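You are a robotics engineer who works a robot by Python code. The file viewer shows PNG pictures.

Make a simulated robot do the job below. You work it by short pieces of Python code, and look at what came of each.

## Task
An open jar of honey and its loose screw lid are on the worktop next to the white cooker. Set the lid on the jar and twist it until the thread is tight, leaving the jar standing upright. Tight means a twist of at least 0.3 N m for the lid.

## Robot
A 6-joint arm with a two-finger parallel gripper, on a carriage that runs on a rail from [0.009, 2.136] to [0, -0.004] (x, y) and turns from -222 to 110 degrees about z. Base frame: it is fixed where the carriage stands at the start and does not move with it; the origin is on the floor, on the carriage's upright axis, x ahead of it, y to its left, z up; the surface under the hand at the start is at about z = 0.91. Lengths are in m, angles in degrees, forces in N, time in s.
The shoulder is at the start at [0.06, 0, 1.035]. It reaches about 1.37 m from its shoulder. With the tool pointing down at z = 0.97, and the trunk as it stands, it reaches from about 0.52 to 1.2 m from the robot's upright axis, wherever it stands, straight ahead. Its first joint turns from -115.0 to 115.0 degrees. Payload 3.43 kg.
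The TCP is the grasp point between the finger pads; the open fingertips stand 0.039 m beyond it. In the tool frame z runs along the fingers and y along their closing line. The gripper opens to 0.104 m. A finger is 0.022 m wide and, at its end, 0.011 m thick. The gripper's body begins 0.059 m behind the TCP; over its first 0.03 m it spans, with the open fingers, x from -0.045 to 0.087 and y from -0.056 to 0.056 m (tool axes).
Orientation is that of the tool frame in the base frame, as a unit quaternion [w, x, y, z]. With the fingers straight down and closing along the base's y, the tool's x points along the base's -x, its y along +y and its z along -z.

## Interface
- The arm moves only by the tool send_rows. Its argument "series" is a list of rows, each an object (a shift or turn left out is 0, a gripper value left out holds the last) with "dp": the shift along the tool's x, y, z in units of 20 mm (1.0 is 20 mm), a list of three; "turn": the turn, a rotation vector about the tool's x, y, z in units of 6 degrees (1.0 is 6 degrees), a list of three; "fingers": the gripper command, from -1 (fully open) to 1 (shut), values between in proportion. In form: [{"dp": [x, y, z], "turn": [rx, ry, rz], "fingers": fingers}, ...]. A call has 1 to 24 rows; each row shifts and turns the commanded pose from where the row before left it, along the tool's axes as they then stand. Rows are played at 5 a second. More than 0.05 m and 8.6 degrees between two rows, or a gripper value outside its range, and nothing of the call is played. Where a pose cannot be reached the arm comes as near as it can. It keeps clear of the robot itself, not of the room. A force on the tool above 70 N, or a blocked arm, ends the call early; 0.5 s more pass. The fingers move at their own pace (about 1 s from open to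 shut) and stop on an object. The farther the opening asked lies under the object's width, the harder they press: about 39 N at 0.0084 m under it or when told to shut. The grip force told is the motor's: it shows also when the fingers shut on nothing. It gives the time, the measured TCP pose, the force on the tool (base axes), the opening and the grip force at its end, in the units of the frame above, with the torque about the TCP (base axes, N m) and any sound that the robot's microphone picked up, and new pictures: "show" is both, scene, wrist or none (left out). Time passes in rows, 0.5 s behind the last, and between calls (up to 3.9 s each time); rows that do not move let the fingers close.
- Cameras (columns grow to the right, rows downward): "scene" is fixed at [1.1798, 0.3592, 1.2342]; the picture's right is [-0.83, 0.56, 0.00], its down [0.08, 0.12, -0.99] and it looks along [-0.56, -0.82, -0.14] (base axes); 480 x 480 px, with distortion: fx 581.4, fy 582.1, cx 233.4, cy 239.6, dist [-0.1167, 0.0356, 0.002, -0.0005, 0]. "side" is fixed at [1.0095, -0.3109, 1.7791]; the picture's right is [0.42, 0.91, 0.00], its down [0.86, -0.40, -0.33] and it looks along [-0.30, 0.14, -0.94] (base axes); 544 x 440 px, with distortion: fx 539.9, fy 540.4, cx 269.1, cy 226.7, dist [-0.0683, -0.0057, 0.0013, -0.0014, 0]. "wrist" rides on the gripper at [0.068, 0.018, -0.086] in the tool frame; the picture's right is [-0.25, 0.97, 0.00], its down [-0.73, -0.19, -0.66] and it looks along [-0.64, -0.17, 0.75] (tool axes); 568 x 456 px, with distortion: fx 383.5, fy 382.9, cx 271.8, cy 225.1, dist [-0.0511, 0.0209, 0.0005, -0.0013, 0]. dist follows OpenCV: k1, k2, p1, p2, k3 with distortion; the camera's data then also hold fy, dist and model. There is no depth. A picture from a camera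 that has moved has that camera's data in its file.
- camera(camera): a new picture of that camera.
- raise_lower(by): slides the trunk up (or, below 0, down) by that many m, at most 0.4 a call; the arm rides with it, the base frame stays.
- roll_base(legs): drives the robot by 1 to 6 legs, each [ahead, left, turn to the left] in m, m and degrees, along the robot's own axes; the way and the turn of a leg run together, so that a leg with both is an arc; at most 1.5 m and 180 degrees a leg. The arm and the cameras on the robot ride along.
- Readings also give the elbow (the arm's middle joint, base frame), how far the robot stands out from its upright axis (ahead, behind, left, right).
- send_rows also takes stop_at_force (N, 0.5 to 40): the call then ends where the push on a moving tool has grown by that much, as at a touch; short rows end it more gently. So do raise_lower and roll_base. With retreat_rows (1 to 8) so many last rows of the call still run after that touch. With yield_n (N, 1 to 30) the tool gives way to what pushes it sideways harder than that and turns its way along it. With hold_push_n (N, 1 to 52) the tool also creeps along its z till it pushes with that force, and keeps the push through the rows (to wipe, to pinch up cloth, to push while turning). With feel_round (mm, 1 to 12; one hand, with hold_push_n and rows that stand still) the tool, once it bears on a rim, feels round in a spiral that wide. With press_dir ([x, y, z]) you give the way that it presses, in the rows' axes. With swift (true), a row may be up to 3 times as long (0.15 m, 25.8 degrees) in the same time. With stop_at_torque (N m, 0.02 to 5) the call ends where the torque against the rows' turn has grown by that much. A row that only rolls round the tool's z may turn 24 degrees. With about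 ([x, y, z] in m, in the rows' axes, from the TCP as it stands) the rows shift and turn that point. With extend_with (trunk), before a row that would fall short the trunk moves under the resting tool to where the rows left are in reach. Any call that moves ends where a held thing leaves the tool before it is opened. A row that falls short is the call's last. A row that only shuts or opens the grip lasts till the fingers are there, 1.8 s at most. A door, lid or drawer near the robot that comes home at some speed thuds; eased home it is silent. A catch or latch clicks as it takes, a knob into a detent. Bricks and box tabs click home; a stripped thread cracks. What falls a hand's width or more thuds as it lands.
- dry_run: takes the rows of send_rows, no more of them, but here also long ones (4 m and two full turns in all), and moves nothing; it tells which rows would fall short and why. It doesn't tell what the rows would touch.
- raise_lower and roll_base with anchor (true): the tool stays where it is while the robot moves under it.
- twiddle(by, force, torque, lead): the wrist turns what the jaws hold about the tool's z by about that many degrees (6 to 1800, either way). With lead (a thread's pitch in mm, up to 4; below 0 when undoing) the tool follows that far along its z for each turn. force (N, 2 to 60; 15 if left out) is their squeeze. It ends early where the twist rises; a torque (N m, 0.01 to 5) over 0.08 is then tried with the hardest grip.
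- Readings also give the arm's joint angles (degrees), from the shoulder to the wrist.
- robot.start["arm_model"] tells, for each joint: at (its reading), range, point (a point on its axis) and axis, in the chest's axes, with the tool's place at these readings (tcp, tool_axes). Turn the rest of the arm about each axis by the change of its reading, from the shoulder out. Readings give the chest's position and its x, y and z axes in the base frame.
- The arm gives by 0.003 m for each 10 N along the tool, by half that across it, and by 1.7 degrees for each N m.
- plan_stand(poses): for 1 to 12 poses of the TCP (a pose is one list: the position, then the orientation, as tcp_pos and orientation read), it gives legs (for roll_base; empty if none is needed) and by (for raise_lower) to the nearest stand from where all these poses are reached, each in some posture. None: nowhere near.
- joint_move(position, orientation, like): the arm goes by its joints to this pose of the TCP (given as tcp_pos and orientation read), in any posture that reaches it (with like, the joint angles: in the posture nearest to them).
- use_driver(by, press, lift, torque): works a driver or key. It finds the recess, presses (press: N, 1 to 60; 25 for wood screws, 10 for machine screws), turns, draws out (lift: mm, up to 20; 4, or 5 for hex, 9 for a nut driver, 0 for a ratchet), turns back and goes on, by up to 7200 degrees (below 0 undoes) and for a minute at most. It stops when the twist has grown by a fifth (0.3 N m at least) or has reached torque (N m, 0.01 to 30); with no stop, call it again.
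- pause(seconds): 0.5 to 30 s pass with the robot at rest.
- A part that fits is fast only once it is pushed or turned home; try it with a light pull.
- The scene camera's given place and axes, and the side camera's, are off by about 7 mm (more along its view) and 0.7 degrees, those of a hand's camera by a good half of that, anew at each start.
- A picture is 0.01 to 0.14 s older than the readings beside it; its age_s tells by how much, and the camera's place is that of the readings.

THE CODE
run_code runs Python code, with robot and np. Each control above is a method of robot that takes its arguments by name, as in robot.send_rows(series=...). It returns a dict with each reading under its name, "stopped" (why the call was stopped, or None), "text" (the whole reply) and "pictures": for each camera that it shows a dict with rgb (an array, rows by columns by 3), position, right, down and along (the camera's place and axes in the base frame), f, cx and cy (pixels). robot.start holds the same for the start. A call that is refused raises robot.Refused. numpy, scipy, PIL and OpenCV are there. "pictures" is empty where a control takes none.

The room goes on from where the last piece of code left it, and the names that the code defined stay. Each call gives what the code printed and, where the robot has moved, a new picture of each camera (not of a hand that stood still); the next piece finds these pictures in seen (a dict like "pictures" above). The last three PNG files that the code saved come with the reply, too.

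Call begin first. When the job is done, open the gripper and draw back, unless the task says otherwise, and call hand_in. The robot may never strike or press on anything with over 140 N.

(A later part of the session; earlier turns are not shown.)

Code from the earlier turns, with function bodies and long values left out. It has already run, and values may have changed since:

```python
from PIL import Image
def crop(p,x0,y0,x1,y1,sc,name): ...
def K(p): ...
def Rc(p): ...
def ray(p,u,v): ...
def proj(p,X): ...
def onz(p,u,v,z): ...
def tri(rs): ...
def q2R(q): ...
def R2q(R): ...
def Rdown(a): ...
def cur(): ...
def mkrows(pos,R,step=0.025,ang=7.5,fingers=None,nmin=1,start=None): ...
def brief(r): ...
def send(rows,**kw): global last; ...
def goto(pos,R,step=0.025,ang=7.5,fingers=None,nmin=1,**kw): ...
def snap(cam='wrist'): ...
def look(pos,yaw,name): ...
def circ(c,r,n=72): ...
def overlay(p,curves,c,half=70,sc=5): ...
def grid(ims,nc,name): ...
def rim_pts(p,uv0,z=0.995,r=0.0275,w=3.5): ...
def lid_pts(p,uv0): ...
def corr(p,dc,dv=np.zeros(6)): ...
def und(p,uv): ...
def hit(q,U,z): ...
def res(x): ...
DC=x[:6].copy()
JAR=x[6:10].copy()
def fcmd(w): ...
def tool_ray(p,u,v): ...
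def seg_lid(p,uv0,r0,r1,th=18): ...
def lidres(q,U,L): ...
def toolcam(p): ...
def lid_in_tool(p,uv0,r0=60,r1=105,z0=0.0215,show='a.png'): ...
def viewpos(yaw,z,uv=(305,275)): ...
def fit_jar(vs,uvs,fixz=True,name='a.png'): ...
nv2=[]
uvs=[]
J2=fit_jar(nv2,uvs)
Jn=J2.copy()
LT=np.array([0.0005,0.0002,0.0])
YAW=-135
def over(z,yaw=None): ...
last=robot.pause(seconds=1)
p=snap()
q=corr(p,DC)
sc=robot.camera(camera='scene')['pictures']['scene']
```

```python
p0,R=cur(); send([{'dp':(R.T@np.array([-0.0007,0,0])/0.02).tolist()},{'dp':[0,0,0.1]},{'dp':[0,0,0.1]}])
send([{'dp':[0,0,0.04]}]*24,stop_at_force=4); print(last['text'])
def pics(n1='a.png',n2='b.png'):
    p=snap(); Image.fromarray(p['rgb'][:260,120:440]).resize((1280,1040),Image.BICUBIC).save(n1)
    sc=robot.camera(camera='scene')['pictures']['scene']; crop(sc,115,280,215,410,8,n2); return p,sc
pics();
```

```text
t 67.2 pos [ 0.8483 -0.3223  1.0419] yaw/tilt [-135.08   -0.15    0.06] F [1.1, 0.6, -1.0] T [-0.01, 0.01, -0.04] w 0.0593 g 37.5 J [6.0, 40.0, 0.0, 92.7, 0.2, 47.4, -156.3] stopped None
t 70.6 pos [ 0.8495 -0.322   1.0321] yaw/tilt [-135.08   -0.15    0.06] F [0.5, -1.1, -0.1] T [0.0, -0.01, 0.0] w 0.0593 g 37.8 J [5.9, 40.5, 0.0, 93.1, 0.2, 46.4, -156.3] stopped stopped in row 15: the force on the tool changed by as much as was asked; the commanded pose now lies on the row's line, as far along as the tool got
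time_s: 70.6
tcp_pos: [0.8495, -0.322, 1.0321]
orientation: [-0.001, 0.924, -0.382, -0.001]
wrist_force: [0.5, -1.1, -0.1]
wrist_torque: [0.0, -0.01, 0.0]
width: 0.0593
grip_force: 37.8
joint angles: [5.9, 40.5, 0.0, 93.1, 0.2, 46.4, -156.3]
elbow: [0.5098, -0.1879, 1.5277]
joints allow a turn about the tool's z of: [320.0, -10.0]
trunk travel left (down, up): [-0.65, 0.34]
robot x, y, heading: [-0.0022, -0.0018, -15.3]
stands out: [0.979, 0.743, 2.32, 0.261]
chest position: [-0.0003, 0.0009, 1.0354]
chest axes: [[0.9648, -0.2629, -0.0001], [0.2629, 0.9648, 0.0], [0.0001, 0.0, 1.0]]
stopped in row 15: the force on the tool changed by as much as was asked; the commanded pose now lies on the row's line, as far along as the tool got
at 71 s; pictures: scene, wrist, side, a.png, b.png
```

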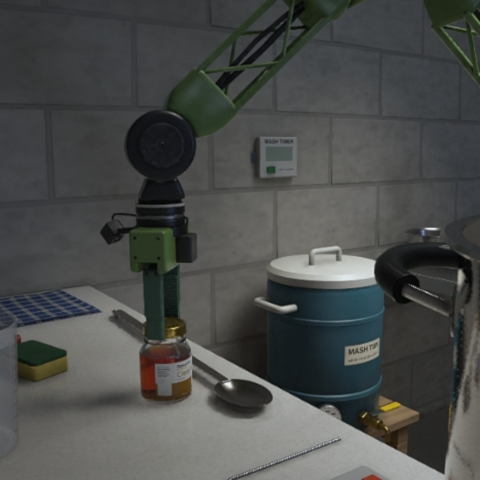

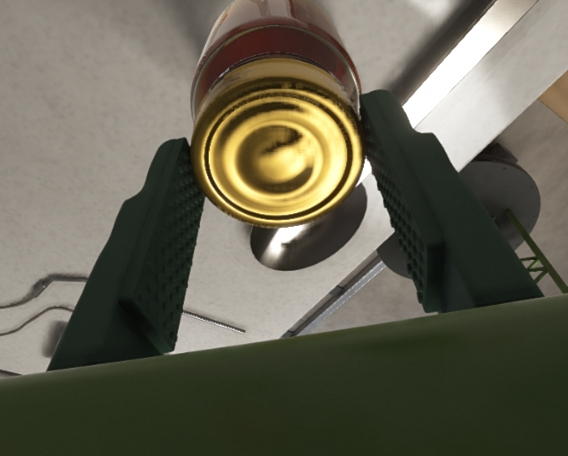

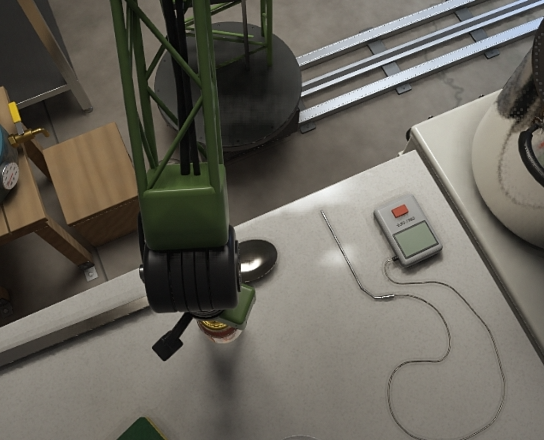

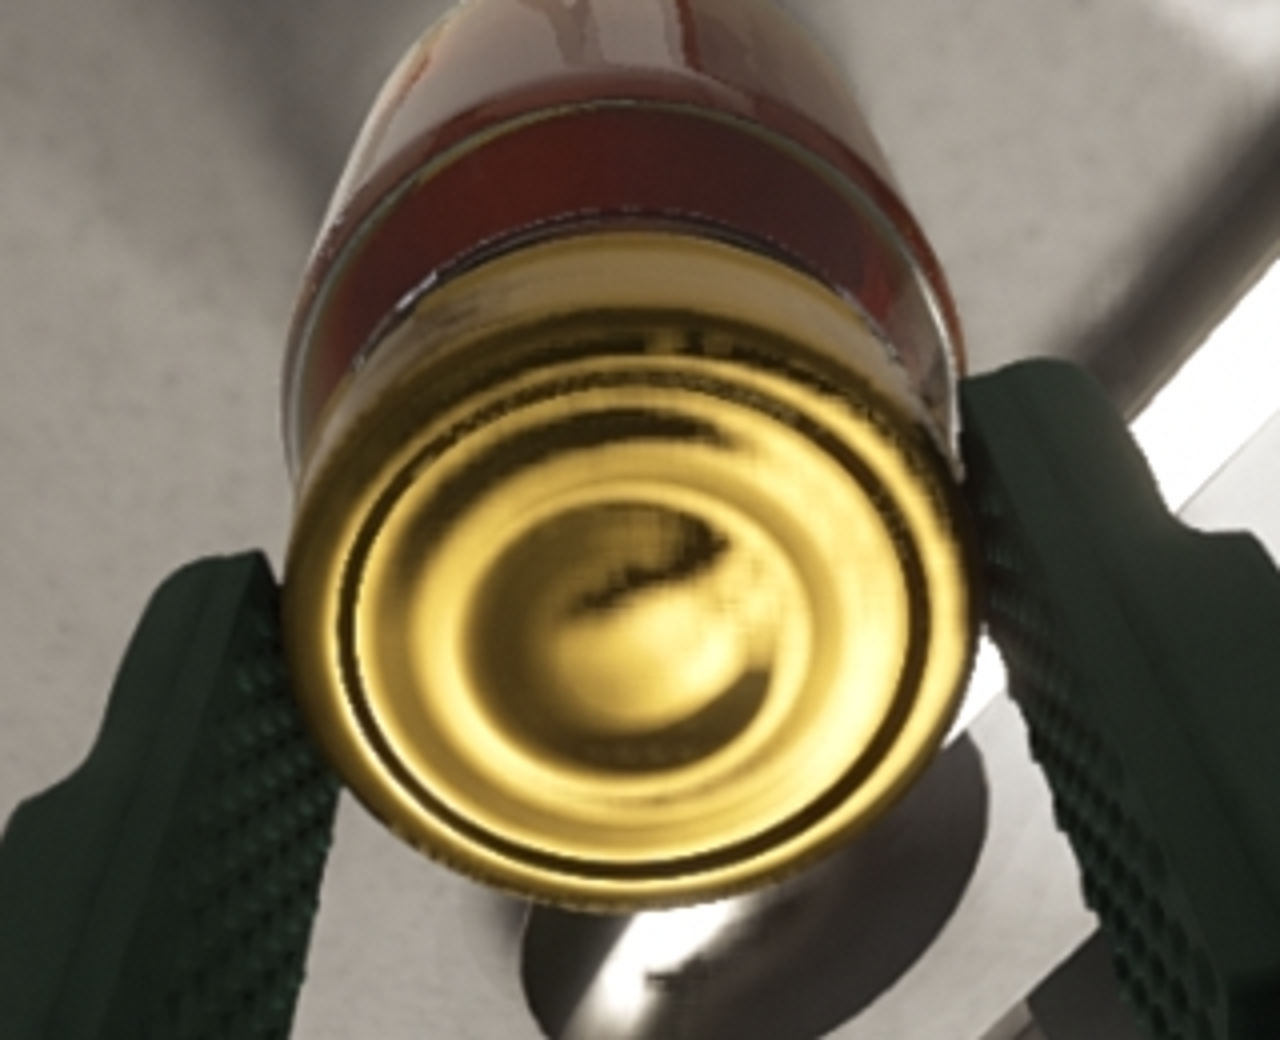

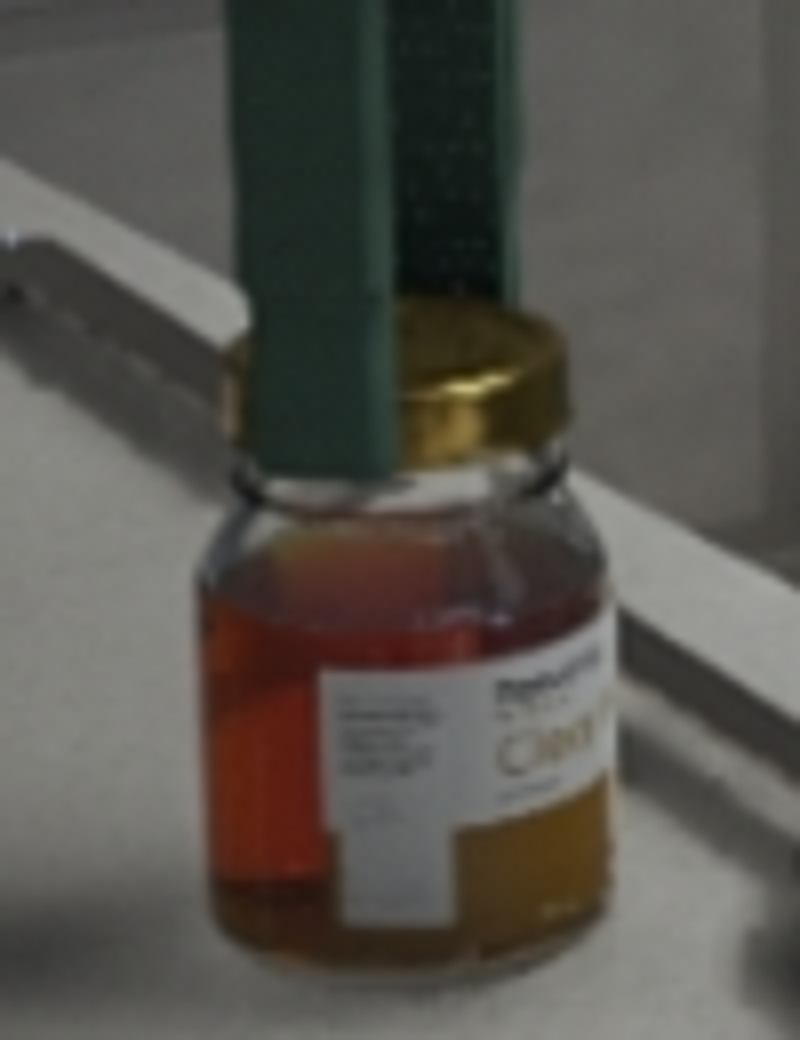

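```python
send([{}]*6,hold_push_n=12); print(last['text'])
send([{'turn':[0,0,1]}]*12,hold_push_n=15,stop_at_torque=0.25); print(last['text'])
pics();
```

```text
t 71.9 pos [ 0.8499 -0.322   1.032 ] yaw/tilt [-135.08   -0.15    0.06] F [1.6, 0.7, 11.2] T [-0.07, 0.07, 0.05] w 0.0593 g 37.2 J [5.9, 40.6, 0.0, 92.9, -0.1, 46.6, -156.1] stopped None
time_s: 71.9
tcp_pos: [0.8499, -0.322, 1.032]
orientation: [-0.001, 0.924, -0.382, -0.001]
wrist_force: [1.6, 0.7, 11.2]
mean force: [1.45, 0.05, 11.12]
wrist_torque: [-0.07, 0.07, 0.05]
width: 0.0593
grip_force: 37.2
joint angles: [5.9, 40.6, 0.0, 92.9, -0.1, 46.6, -156.1]
elbow: [0.509, -0.1918, 1.5283]
joints allow a turn about the tool's z of: [320.0, -10.0]
trunk travel left (down, up): [-0.65, 0.34]
robot x, y, heading: [-0.0022, -0.0018, -15.3]
stands out: [0.98, 0.743, 2.32, 0.261]
chest position: [-0.0007, 0.001, 1.0354]
chest axes: [[0.9648, -0.2629, 0.0004], [0.2629, 0.9648, -0.0001], [-0.0004, 0.0002, 1.0]]
t 74.8 pos [ 0.849  -0.3217  1.0314] yaw/tilt [-63.18   0.06   0.1 ] F [0.6, 0.9, 15.8] T [0.0, 0.09, 0.07] w 0.0593 g 37.7 J [5.9, 40.6, 0.0, 93.2, -0.1, 46.1, -84.1] stopped None
time_s: 74.8
tcp_pos: [0.849, -0.3217, 1.0314]
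orientation: [0.0, -0.524, 0.852, -0.001]
wrist_force: [0.6, 0.9, 15.8]
wrist_torque: [0.0, 0.09, 0.07]
width: 0.0593
grip_force: 37.7
joint angles: [5.9, 40.6, 0.0, 93.2, -0.1, 46.1, -84.1]
elbow: [0.5094, -0.1928, 1.5277]
joints allow a turn about the tool's z of: [250.0, -80.0]
trunk travel left (down, up): [-0.65, 0.34]
robot x, y, heading: [-0.0022, -0.0018, -15.3]
stands out: [0.966, 0.743, 2.32, 0.261]
chest position: [-0.0008, 0.0011, 1.0355]
chest axes: [[0.9648, -0.2629, 0.0006], [0.2629, 0.9648, -0.0001], [-0.0006, 0.0002, 1.0]]
at 75 s; pictures: scene, wrist, side, a.png, b.png
```

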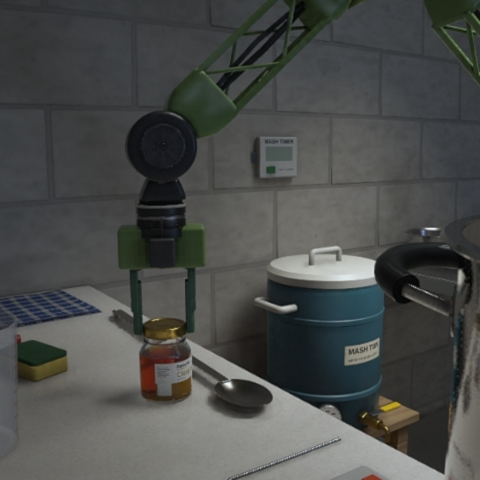

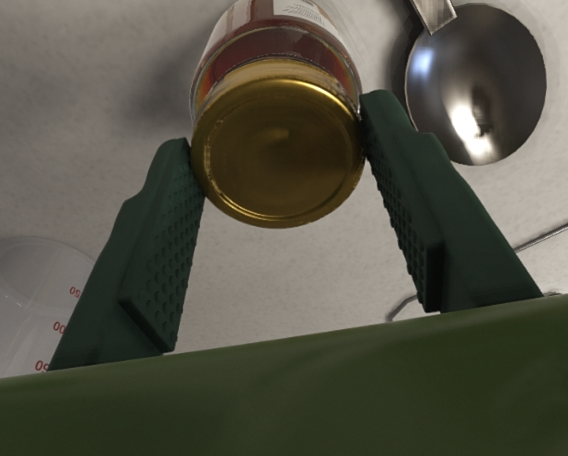

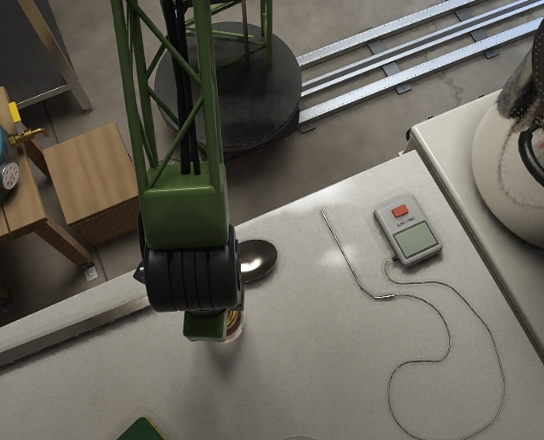

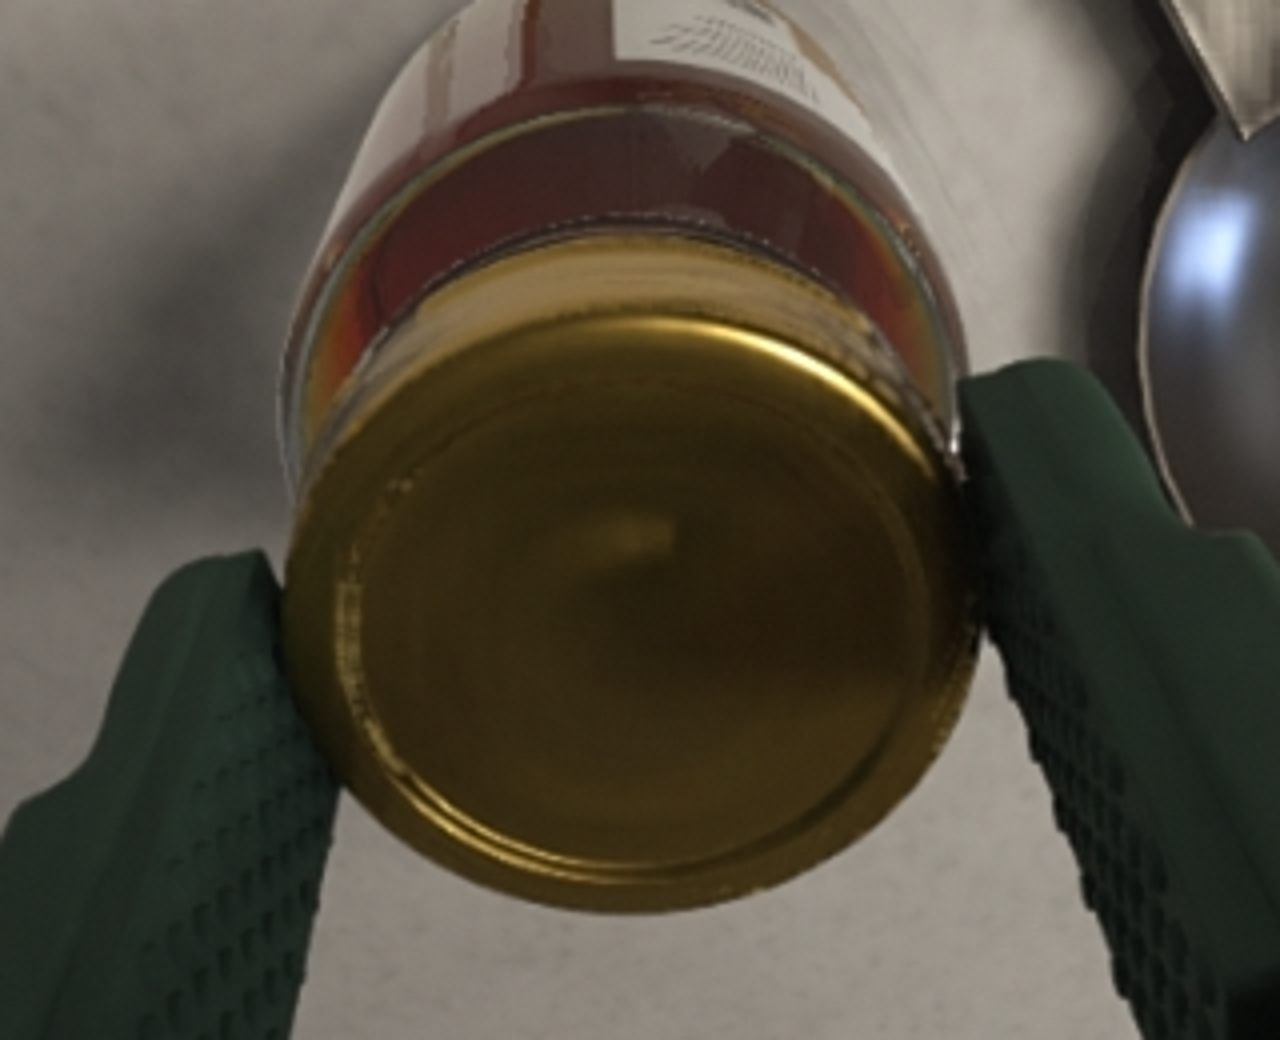

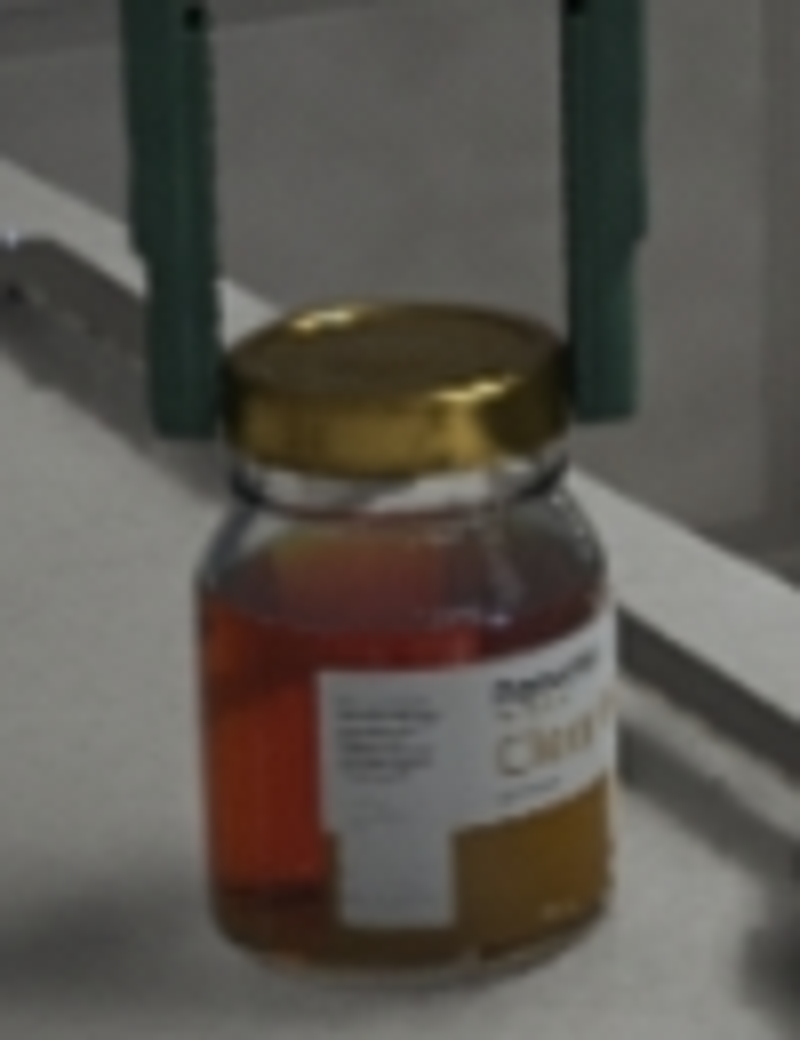

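```python
def label():
    sc=robot.camera(camera='scene')['pictures']['scene']; a=sc['rgb'].astype(float)
    prof=a[368:380,140:175,2].mean(0); prof=prof/prof.max(); d=np.diff(prof); k=d.argmax(); k0=max(k-2,0); w=np.clip(d[k0:k+3],0,None)
    return round(140+0.5+(np.arange(k0,k0+len(w))*w).sum()/w.sum(),2)
L0x=label(); print(L0x)
for i in range(4):
    send([{'turn':[0,0,1]}]*10,hold_push_n=25,stop_at_torque=0.2); lx_=label(); print('label',lx_)
    if last['stopped'] or abs(lx_-L0x)>1.5 or 'out of reach' in last['text']: break
print(last['text']); pics();
```

```text
154.35
t 77.2 pos [ 0.8487 -0.3225  1.0291] yaw/tilt [-3.32 -0.23  0.12] F [-2.6, 2.6, 25.2] T [0.07, 0.09, 0.05] w 0.0593 g 37.6 J [5.9, 40.6, 0.0, 93.3, -0.1, 45.9, -24.4] stopped None
label 154.25
t 79.6 pos [ 0.8485 -0.3212  1.0297] yaw/tilt [56.97 -0.05 -0.16] F [-0.7, 6.2, 24.1] T [0.02, -0.04, 0.06] w 0.0593 g 37.6 J [5.9, 40.7, 0.0, 93.2, 0.2, 46.1, 35.7] stopped None
label 154.08
t 82.1 pos [ 0.8496 -0.3214  1.028 ] yaw/tilt [116.66  -0.08  -0.35] F [1.8, 0.3, 24.4] T [0.03, 0.08, 0.18] w 0.0593 g 37.6 J [5.9, 40.7, 0.0, 93.3, 0.0, 45.8, 95.5] stopped None
label 153.06
t 85.7 pos [ 0.848  -0.3217  1.0281] yaw/tilt [176.56   0.11  -0.23] F [-0.1, -2.6, 23.5] T [0.0, 0.12, 0.31] w 0.0593 g 37.1 J [5.9, 40.7, 0.0, 93.4, -0.4, 45.8, 155.7] stopped None
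label 170.44
time_s: 85.7
tcp_pos: [0.848, -0.3217, 1.0281]
orientation: [0.002, 1.0, 0.03, 0.001]
wrist_force: [-0.1, -2.6, 23.5]
wrist_torque: [0.0, 0.12, 0.31]
width: 0.0593
grip_force: 37.1
joint angles: [5.9, 40.7, 0.0, 93.4, -0.4, 45.8, 155.7]
elbow: [0.5097, -0.1919, 1.5261]
joints allow a turn about the tool's z of: [10.0, -320.0]
trunk travel left (down, up): [-0.65, 0.34]
robot x, y, heading: [-0.0022, -0.0018, -15.4]
stands out: [0.999, 0.743, 2.32, 0.261]
chest position: [-0.0009, -0.0, 1.0358]
chest axes: [[0.9648, -0.2631, 0.001], [0.2631, 0.9648, 0.0], [-0.001, 0.0003, 1.0]]
at 86 s; pictures: scene, wrist, side, a.png, b.png
```

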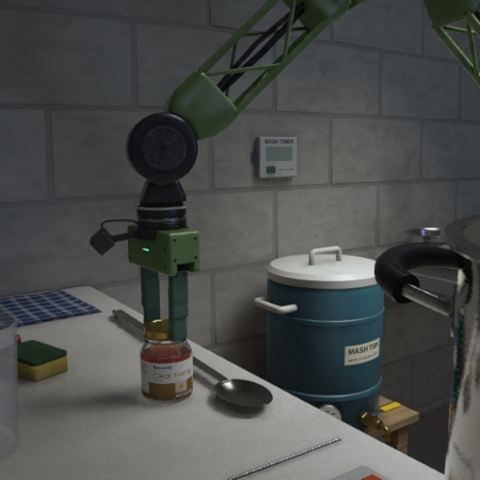

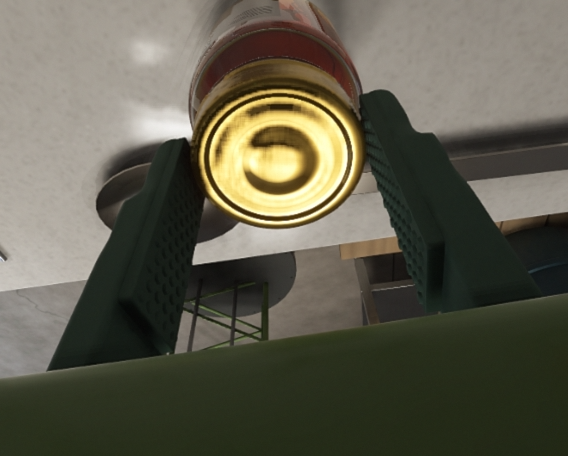

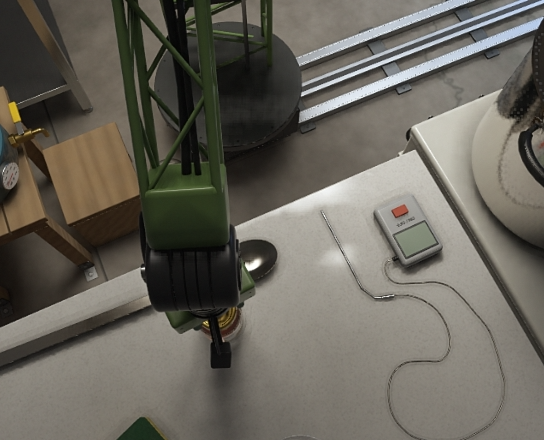

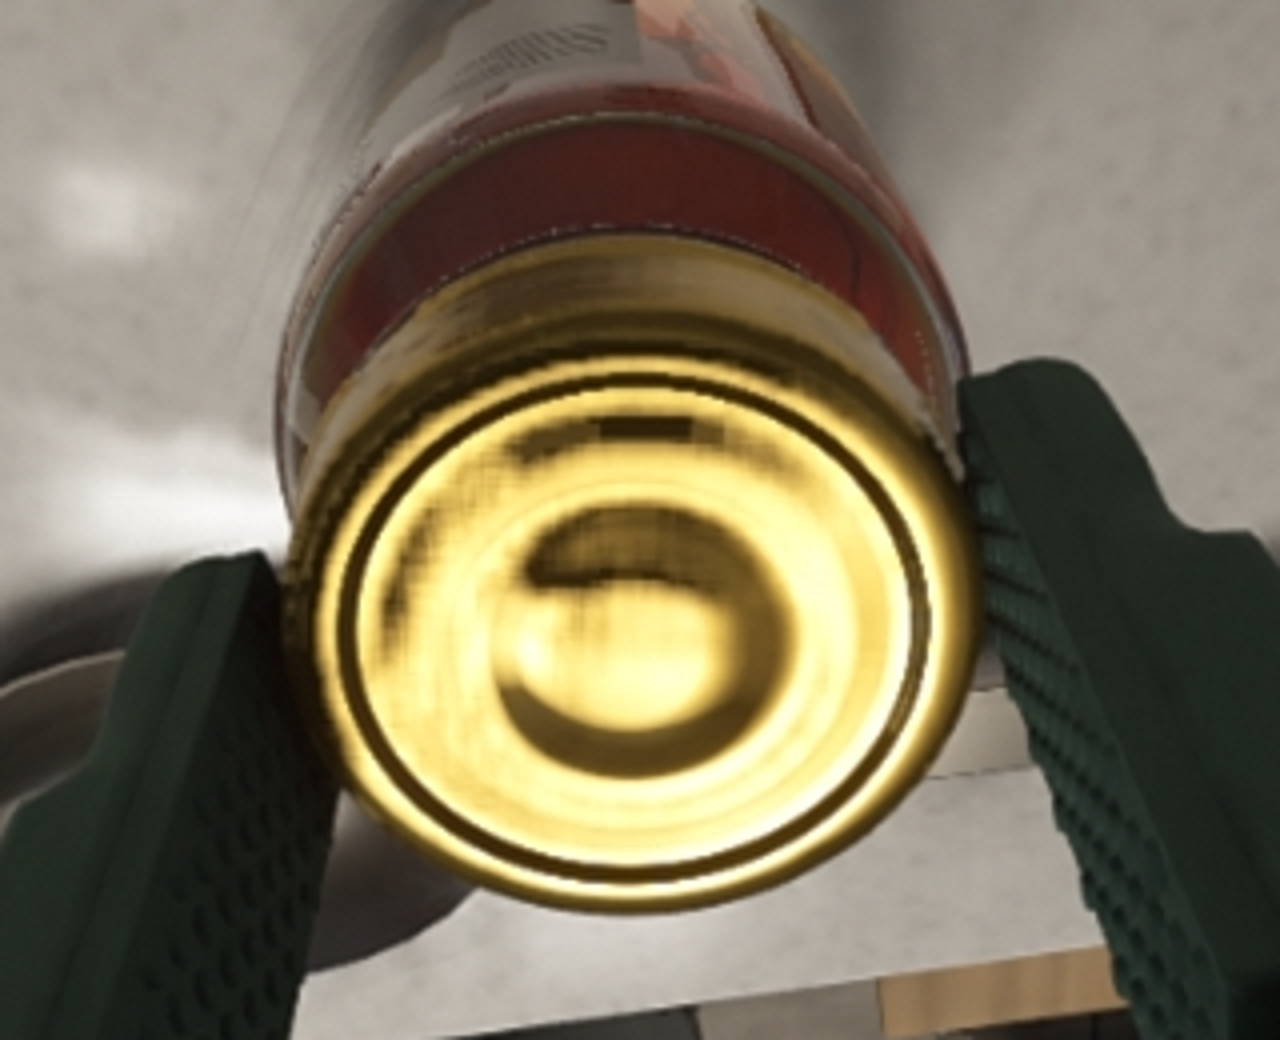

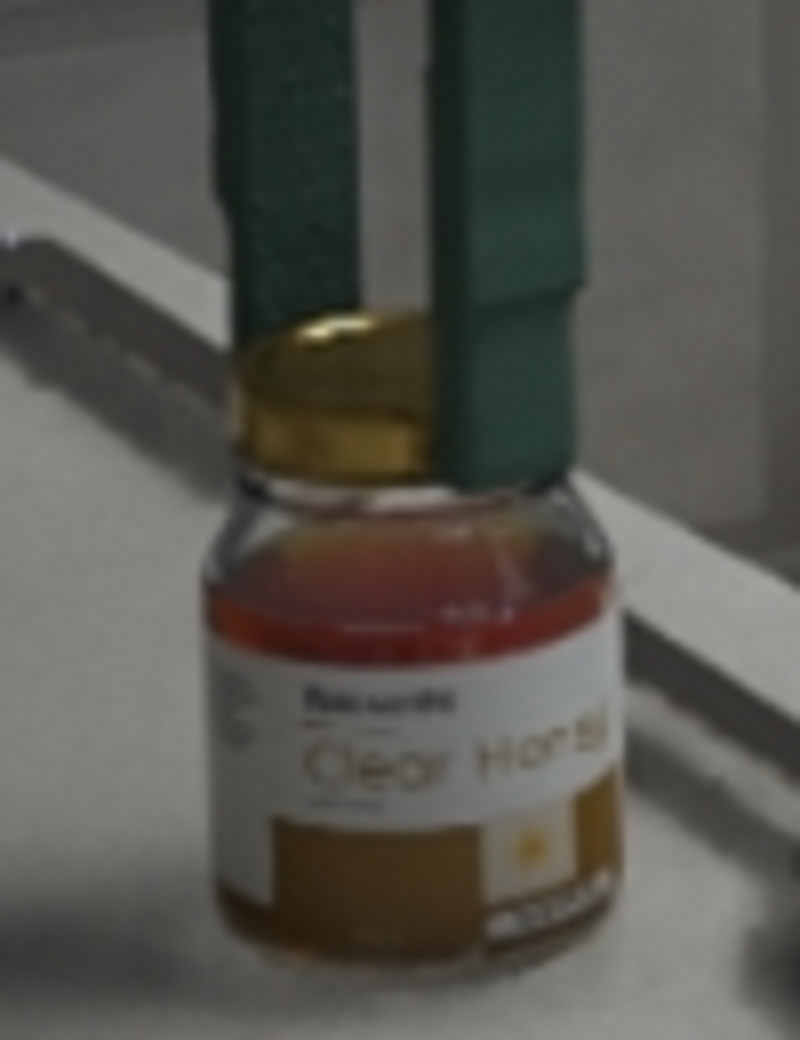

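```python
send([{'dp':[0,0,-0.05],'turn':[0,0,-0.1/6]}]*6+[{}]*3); print(last.get('mean force'))
send([{'dp':[0,0,-0.05]}]*7+[{}]*3); print(last.get('mean force'))
pics();
```

```text
t 87.6 pos [ 0.8482 -0.3216  1.0281] yaw/tilt [176.79  -0.01  -0.34] F [-1.0, -2.9, 11.6] T [-0.03, 0.03, 0.0] w 0.0593 g 37.6 J [5.9, 40.6, 0.0, 93.4, -0.3, 45.8, 156.0] stopped None
[-1.28, -2.05, 11.21]
t 89.7 pos [ 0.85   -0.3213  1.0289] yaw/tilt [176.22  -0.01  -0.23] F [-0.4, -0.1, -5.1] T [-0.01, 0.0, -0.05] w 0.0593 g 37.8 J [5.8, 40.6, 0.0, 93.2, -0.3, 46.1, 155.4] stopped None
[0.24, 0.16, -4.18]
at 90 s; pictures: scene, wrist, side, a.png, b.png
```

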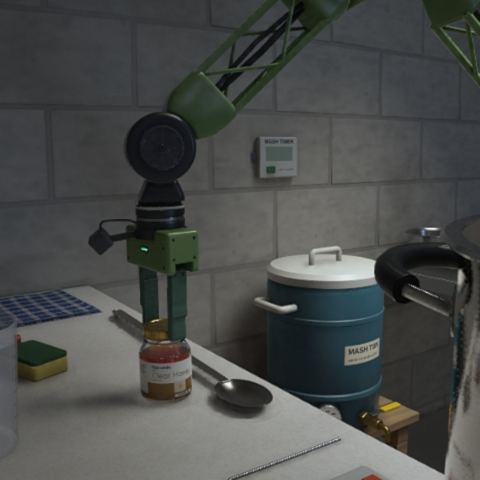

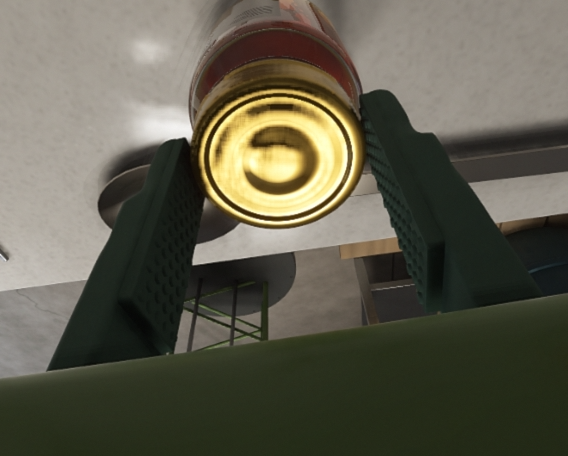

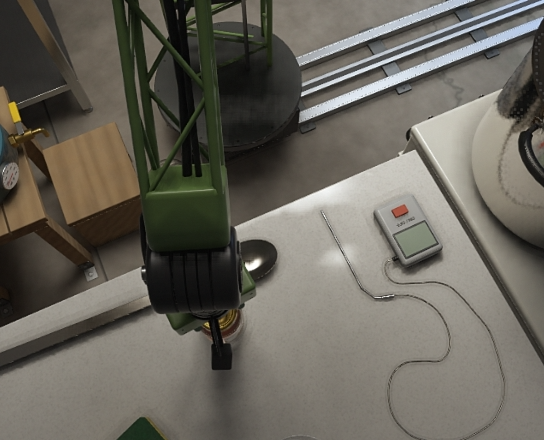

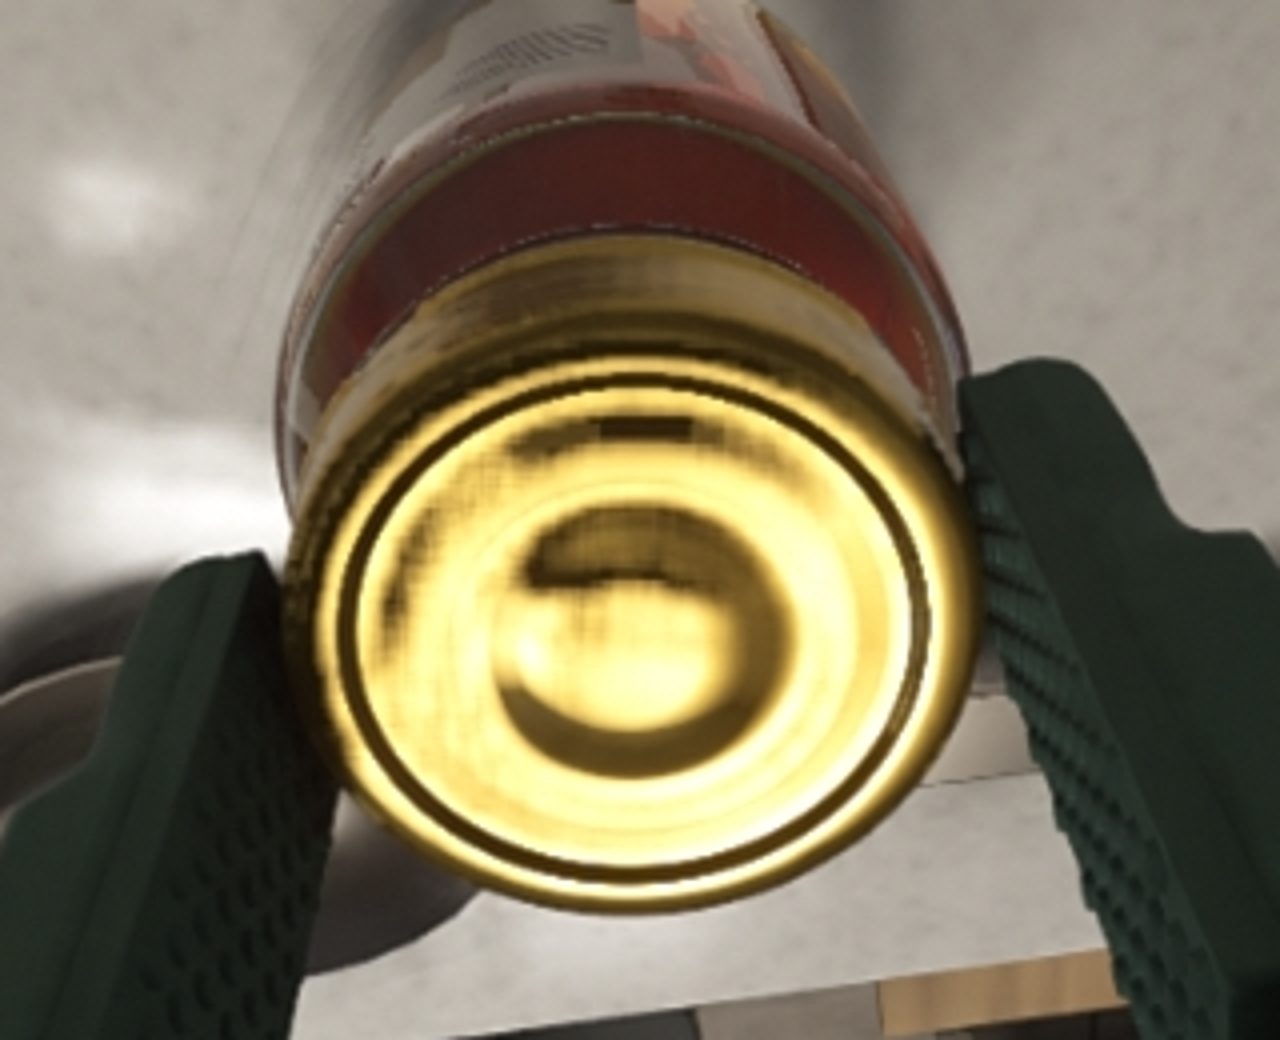

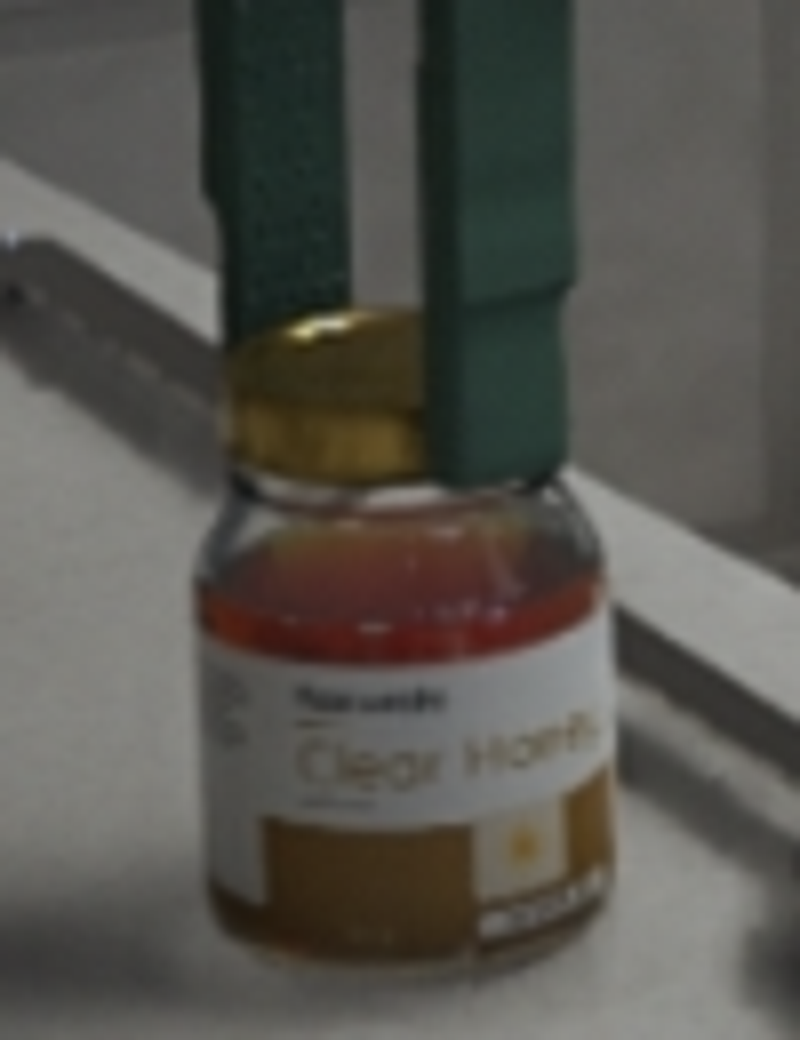

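```python
send([{'dp':[0,0,-0.075]}]*2)
p0,R=cur()
goto([0.8785,-0.317,p0[2]],Rdown(176.4-68),ang=5)
send([{'dp':[0,0,0.04]}]*14,stop_at_force=5); print(last['text'])
def pics(n1='a.png',n2='b.png'):
    p=snap(); Image.fromarray(p['rgb'][:260,120:440]).resize((1280,1040),Image.BICUBIC).save(n1)
    sc=robot.camera(camera='scene')['pictures']['scene']; crop(sc,98,290,198,420,8,n2); return p,sc
A=pics();
```

```text
t 90.4 pos [ 0.8499 -0.3204  1.0309] yaw/tilt [176.22  -0.01  -0.23] F [-0.1, -0.4, -4.1] T [-0.02, 0.0, 0.0] w 0.0593 g 37.8 J [5.8, 40.4, 0.0, 93.2, -0.3, 46.3, 155.5] stopped None
t 93.6 pos [ 0.8793 -0.3191  1.0322] yaw/tilt [108.96  -0.07  -0.09] F [-0.7, -0.2, -4.8] T [0.0, 0.04, 0.01] w 0.0593 g 37.7 J [5.1, 42.2, 0.0, 88.9, 0.0, 48.9, 88.6] stopped None
t 96.2 pos [ 0.8776 -0.318   1.0272] yaw/tilt [108.96  -0.07  -0.09] F [0.1, -0.1, -3.0] T [0.01, 0.0, -0.02] w 0.0593 g 37.5 J [5.0, 42.3, 0.0, 89.3, 0.0, 48.3, 88.7] stopped stopped in row 10: the force on the tool changed by as much as was asked; the commanded pose now lies on the row's line, as far along as the tool got
time_s: 96.2
tcp_pos: [0.8776, -0.318, 1.0272]
orientation: [0.001, 0.814, 0.581, 0.0]
wrist_force: [0.1, -0.1, -3.0]
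wrist_torque: [0.01, 0.0, -0.02]
width: 0.0593
grip_force: 37.5
joint angles: [5.0, 42.3, 0.0, 89.3, 0.0, 48.3, 88.7]
elbow: [0.5259, -0.1889, 1.5145]
joints allow a turn about the tool's z of: [80.0, -260.0]
trunk travel left (down, up): [-0.65, 0.34]
robot x, y, heading: [-0.0022, -0.0018, -15.3]
stands out: [0.992, 0.743, 2.32, 0.261]
chest position: [0.0008, -0.0, 1.0347]
chest axes: [[0.9648, -0.2629, -0.0001], [0.2629, 0.9648, 0.0], [0.0001, 0.0, 1.0]]
stopped in row 10: the force on the tool changed by as much as was asked; the commanded pose now lies on the row's line, as far along as the tool got
at 96 s; pictures: scene, wrist, side, a.png, b.png
```

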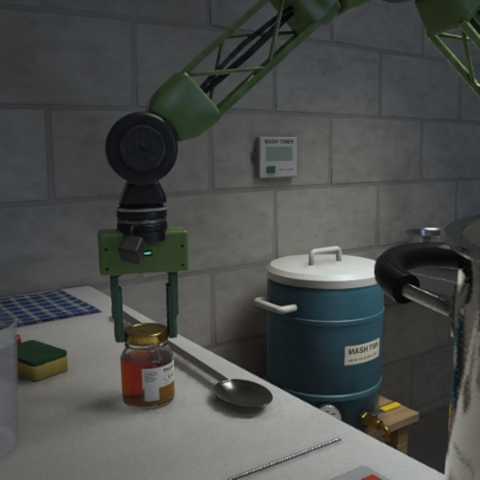

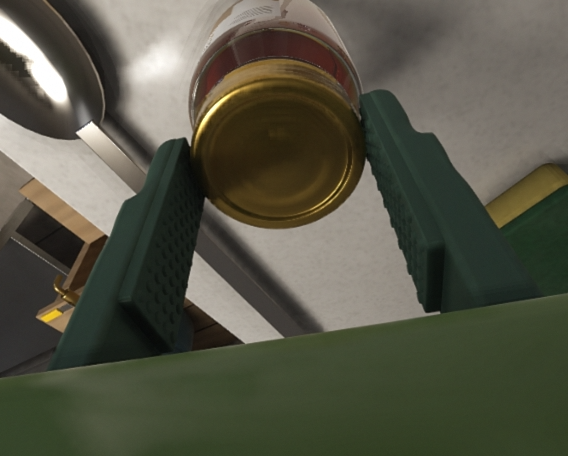

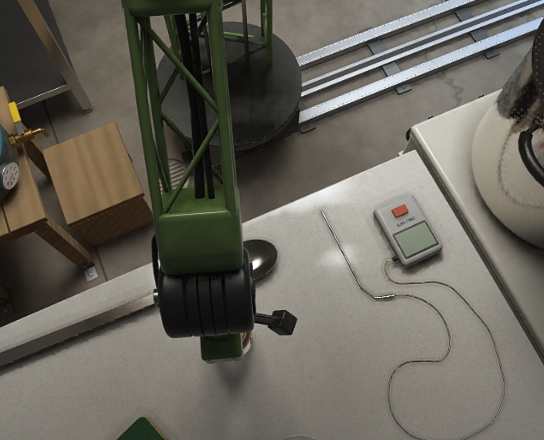

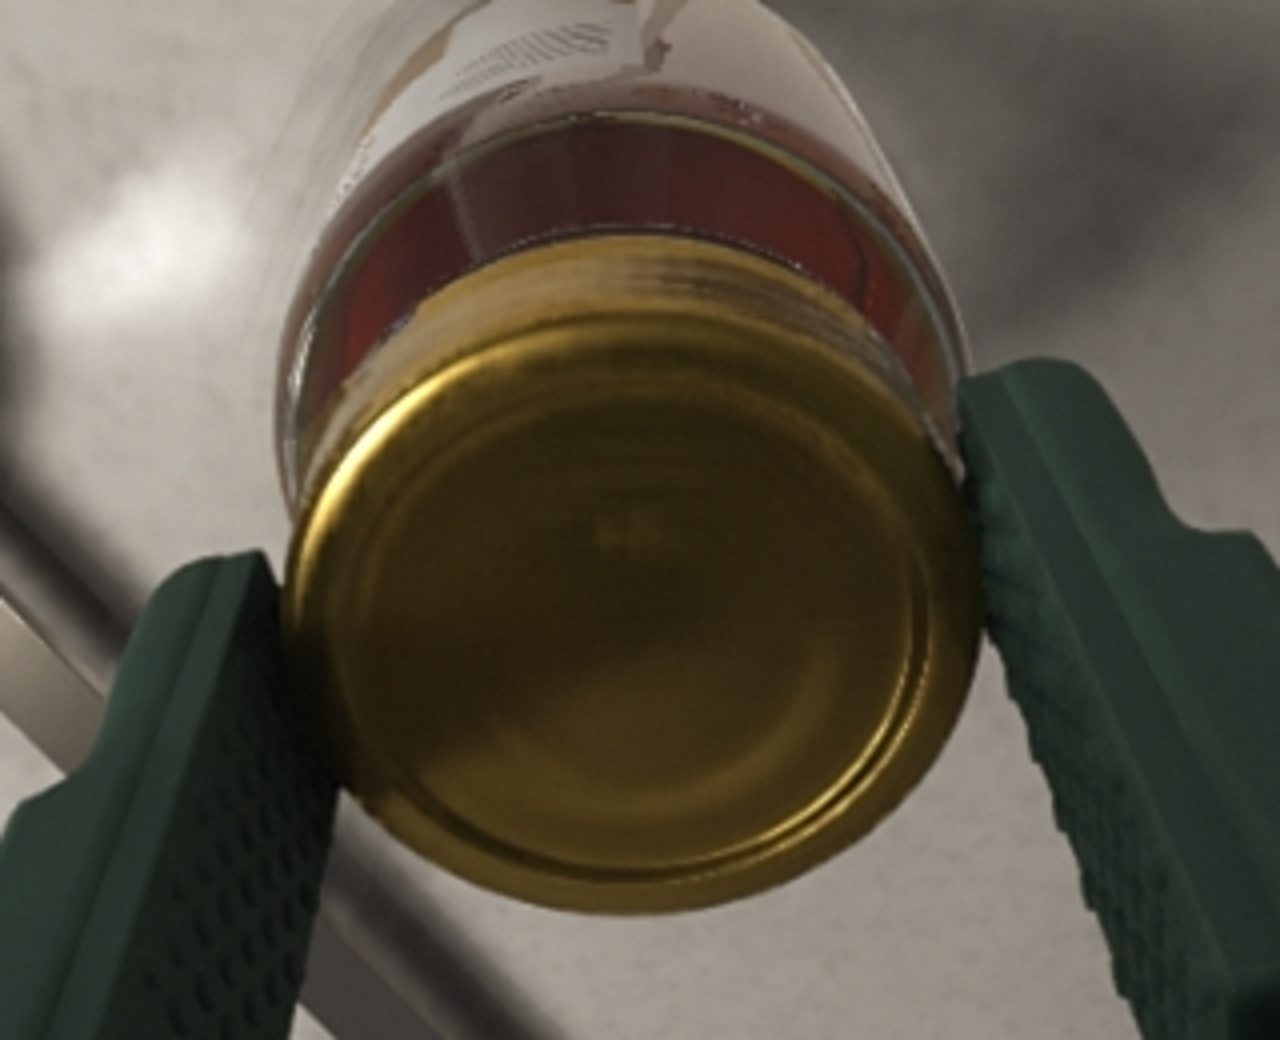

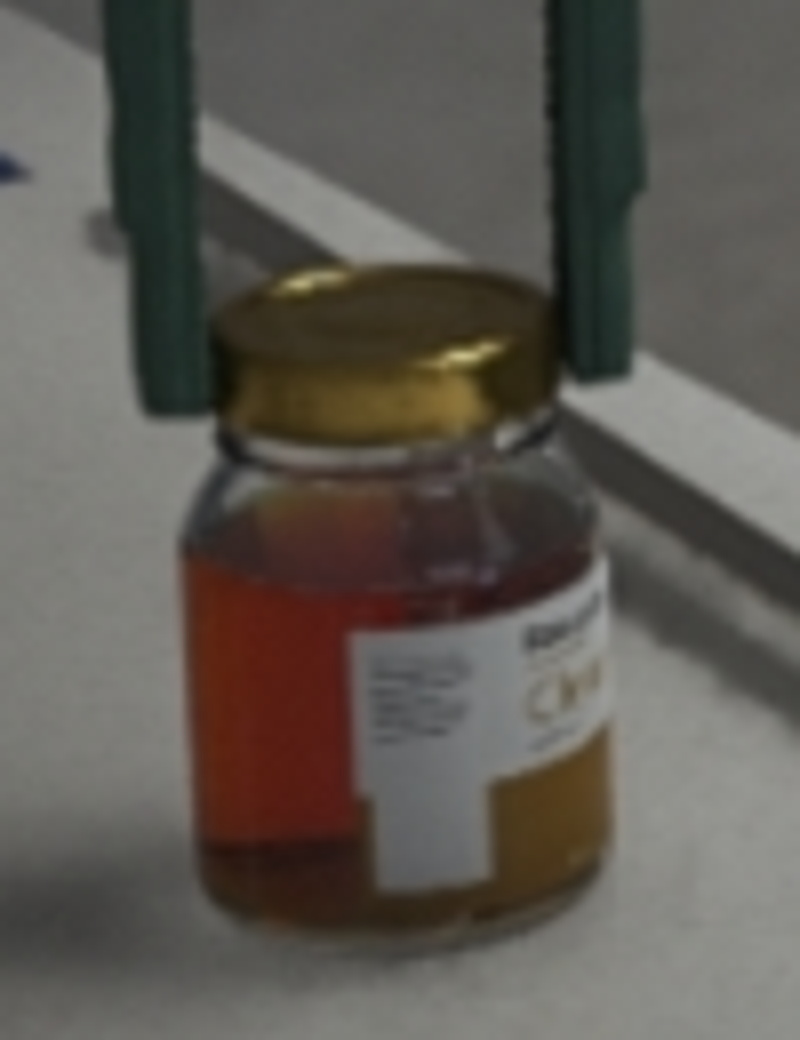

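```python
def label():
    sc=robot.camera(camera='scene')['pictures']['scene']; a=sc['rgb'].astype(float)
    prof=a[374:386,124:150,2].mean(0); prof=prof/prof.max(); d=np.diff(prof); k=d.argmax(); k0=max(k-2,0); w=np.clip(d[k0:k+3],0,None)
    return round(124+0.5+(np.arange(k0,k0+len(w))*w).sum()/w.sum(),2)
send([{}]*6,hold_push_n=25); send([{}]*8,hold_push_n=42); print(label())
for i in range(6):
    send([{'turn':[0,0,0.5/6]}]*4+[{}],hold_push_n=42); print('label',label())
    if last['stopped'] or last['wrist_torque'][2]>0.55: break
print(last['text']); B=pics();
```

```text
t 97.5 pos [ 0.8773 -0.318   1.027 ] yaw/tilt [109.12  -0.07  -0.09] F [0.8, -0.4, 19.6] T [-0.01, 0.05, -0.02] w 0.0593 g 37.6 J [5.0, 42.4, 0.0, 89.3, 0.0, 48.1, 88.8] stopped None
t 99.3 pos [ 0.8773 -0.318   1.0268] yaw/tilt [109.12  -0.07  -0.09] F [-0.2, 0.2, 38.1] T [0.05, 0.17, -0.03] w 0.0593 g 37.4 J [5.0, 42.5, 0.0, 89.3, 0.0, 48.1, 88.8] stopped None
141.52
t 100.7 pos [ 0.877  -0.3191  1.0269] yaw/tilt [109.79   0.03  -0.16] F [1.7, 0.2, 37.3] T [0.03, 0.17, 0.42] w 0.0593 g 37.5 J [5.0, 42.5, 0.0, 89.3, 0.0, 48.1, 89.6] stopped None
label 141.47
t 101.8 pos [ 0.8771 -0.3192  1.0268] yaw/tilt [111.76   0.19  -0.13] F [-0.9, 0.4, 37.5] T [-0.04, 0.07, 0.41] w 0.0593 g 37.4 J [5.1, 42.5, 0.0, 89.3, 0.1, 48.1, 91.3] stopped None
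label 141.23
t 103.0 pos [ 0.8771 -0.3193  1.0266] yaw/tilt [113.99  -0.03  -0.25] F [-0.6, -0.1, 36.8] T [-0.02, 0.06, 0.45] w 0.0593 g 37.6 J [5.1, 42.5, 0.0, 89.3, 0.1, 48.0, 93.7] stopped None
label 140.92
t 104.2 pos [ 0.877  -0.3192  1.0265] yaw/tilt [115.89   0.17  -0.38] F [0.4, -0.8, 36.5] T [0.05, 0.15, 0.4] w 0.0593 g 37.6 J [5.1, 42.5, 0.0, 89.4, 0.3, 47.9, 95.3] stopped None
label 140.36
t 105.5 pos [ 0.8771 -0.3186  1.028 ] yaw/tilt [117.74   0.2   -0.12] F [-2.5, 0.6, 37.1] T [-0.05, 0.07, 0.49] w 0.0593 g 37.7 J [5.1, 42.5, 0.0, 89.2, 0.4, 48.1, 97.2] stopped None
label 139.71
t 106.8 pos [ 0.8771 -0.3185  1.0279] yaw/tilt [119.84   0.14  -0.21] F [-1.5, 1.2, 37.8] T [-0.03, 0.01, 0.47] w 0.0593 g 37.4 J [5.1, 42.6, 0.0, 89.3, 0.2, 48.1, 99.4] stopped None
label 139.1
time_s: 106.8
tcp_pos: [0.8771, -0.3185, 1.0279]
orientation: [0.001, 0.865, 0.501, 0.002]
wrist_force: [-1.5, 1.2, 37.8]
wrist_torque: [-0.03, 0.01, 0.47]
width: 0.0593
grip_force: 37.4
joint angles: [5.1, 42.6, 0.0, 89.3, 0.2, 48.1, 99.4]
elbow: [0.5292, -0.1928, 1.5113]
joints allow a turn about the tool's z of: [70.0, -270.0]
trunk travel left (down, up): [-0.65, 0.34]
robot x, y, heading: [-0.0022, -0.0018, -15.3]
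stands out: [0.991, 0.743, 2.32, 0.261]
chest position: [-0.0017, 0.0004, 1.0358]
chest axes: [[0.9648, -0.2629, 0.0016], [0.2629, 0.9648, -0.0001], [-0.0016, 0.0005, 1.0]]
at 107 s; pictures: scene, wrist, side, a.png, b.png
```

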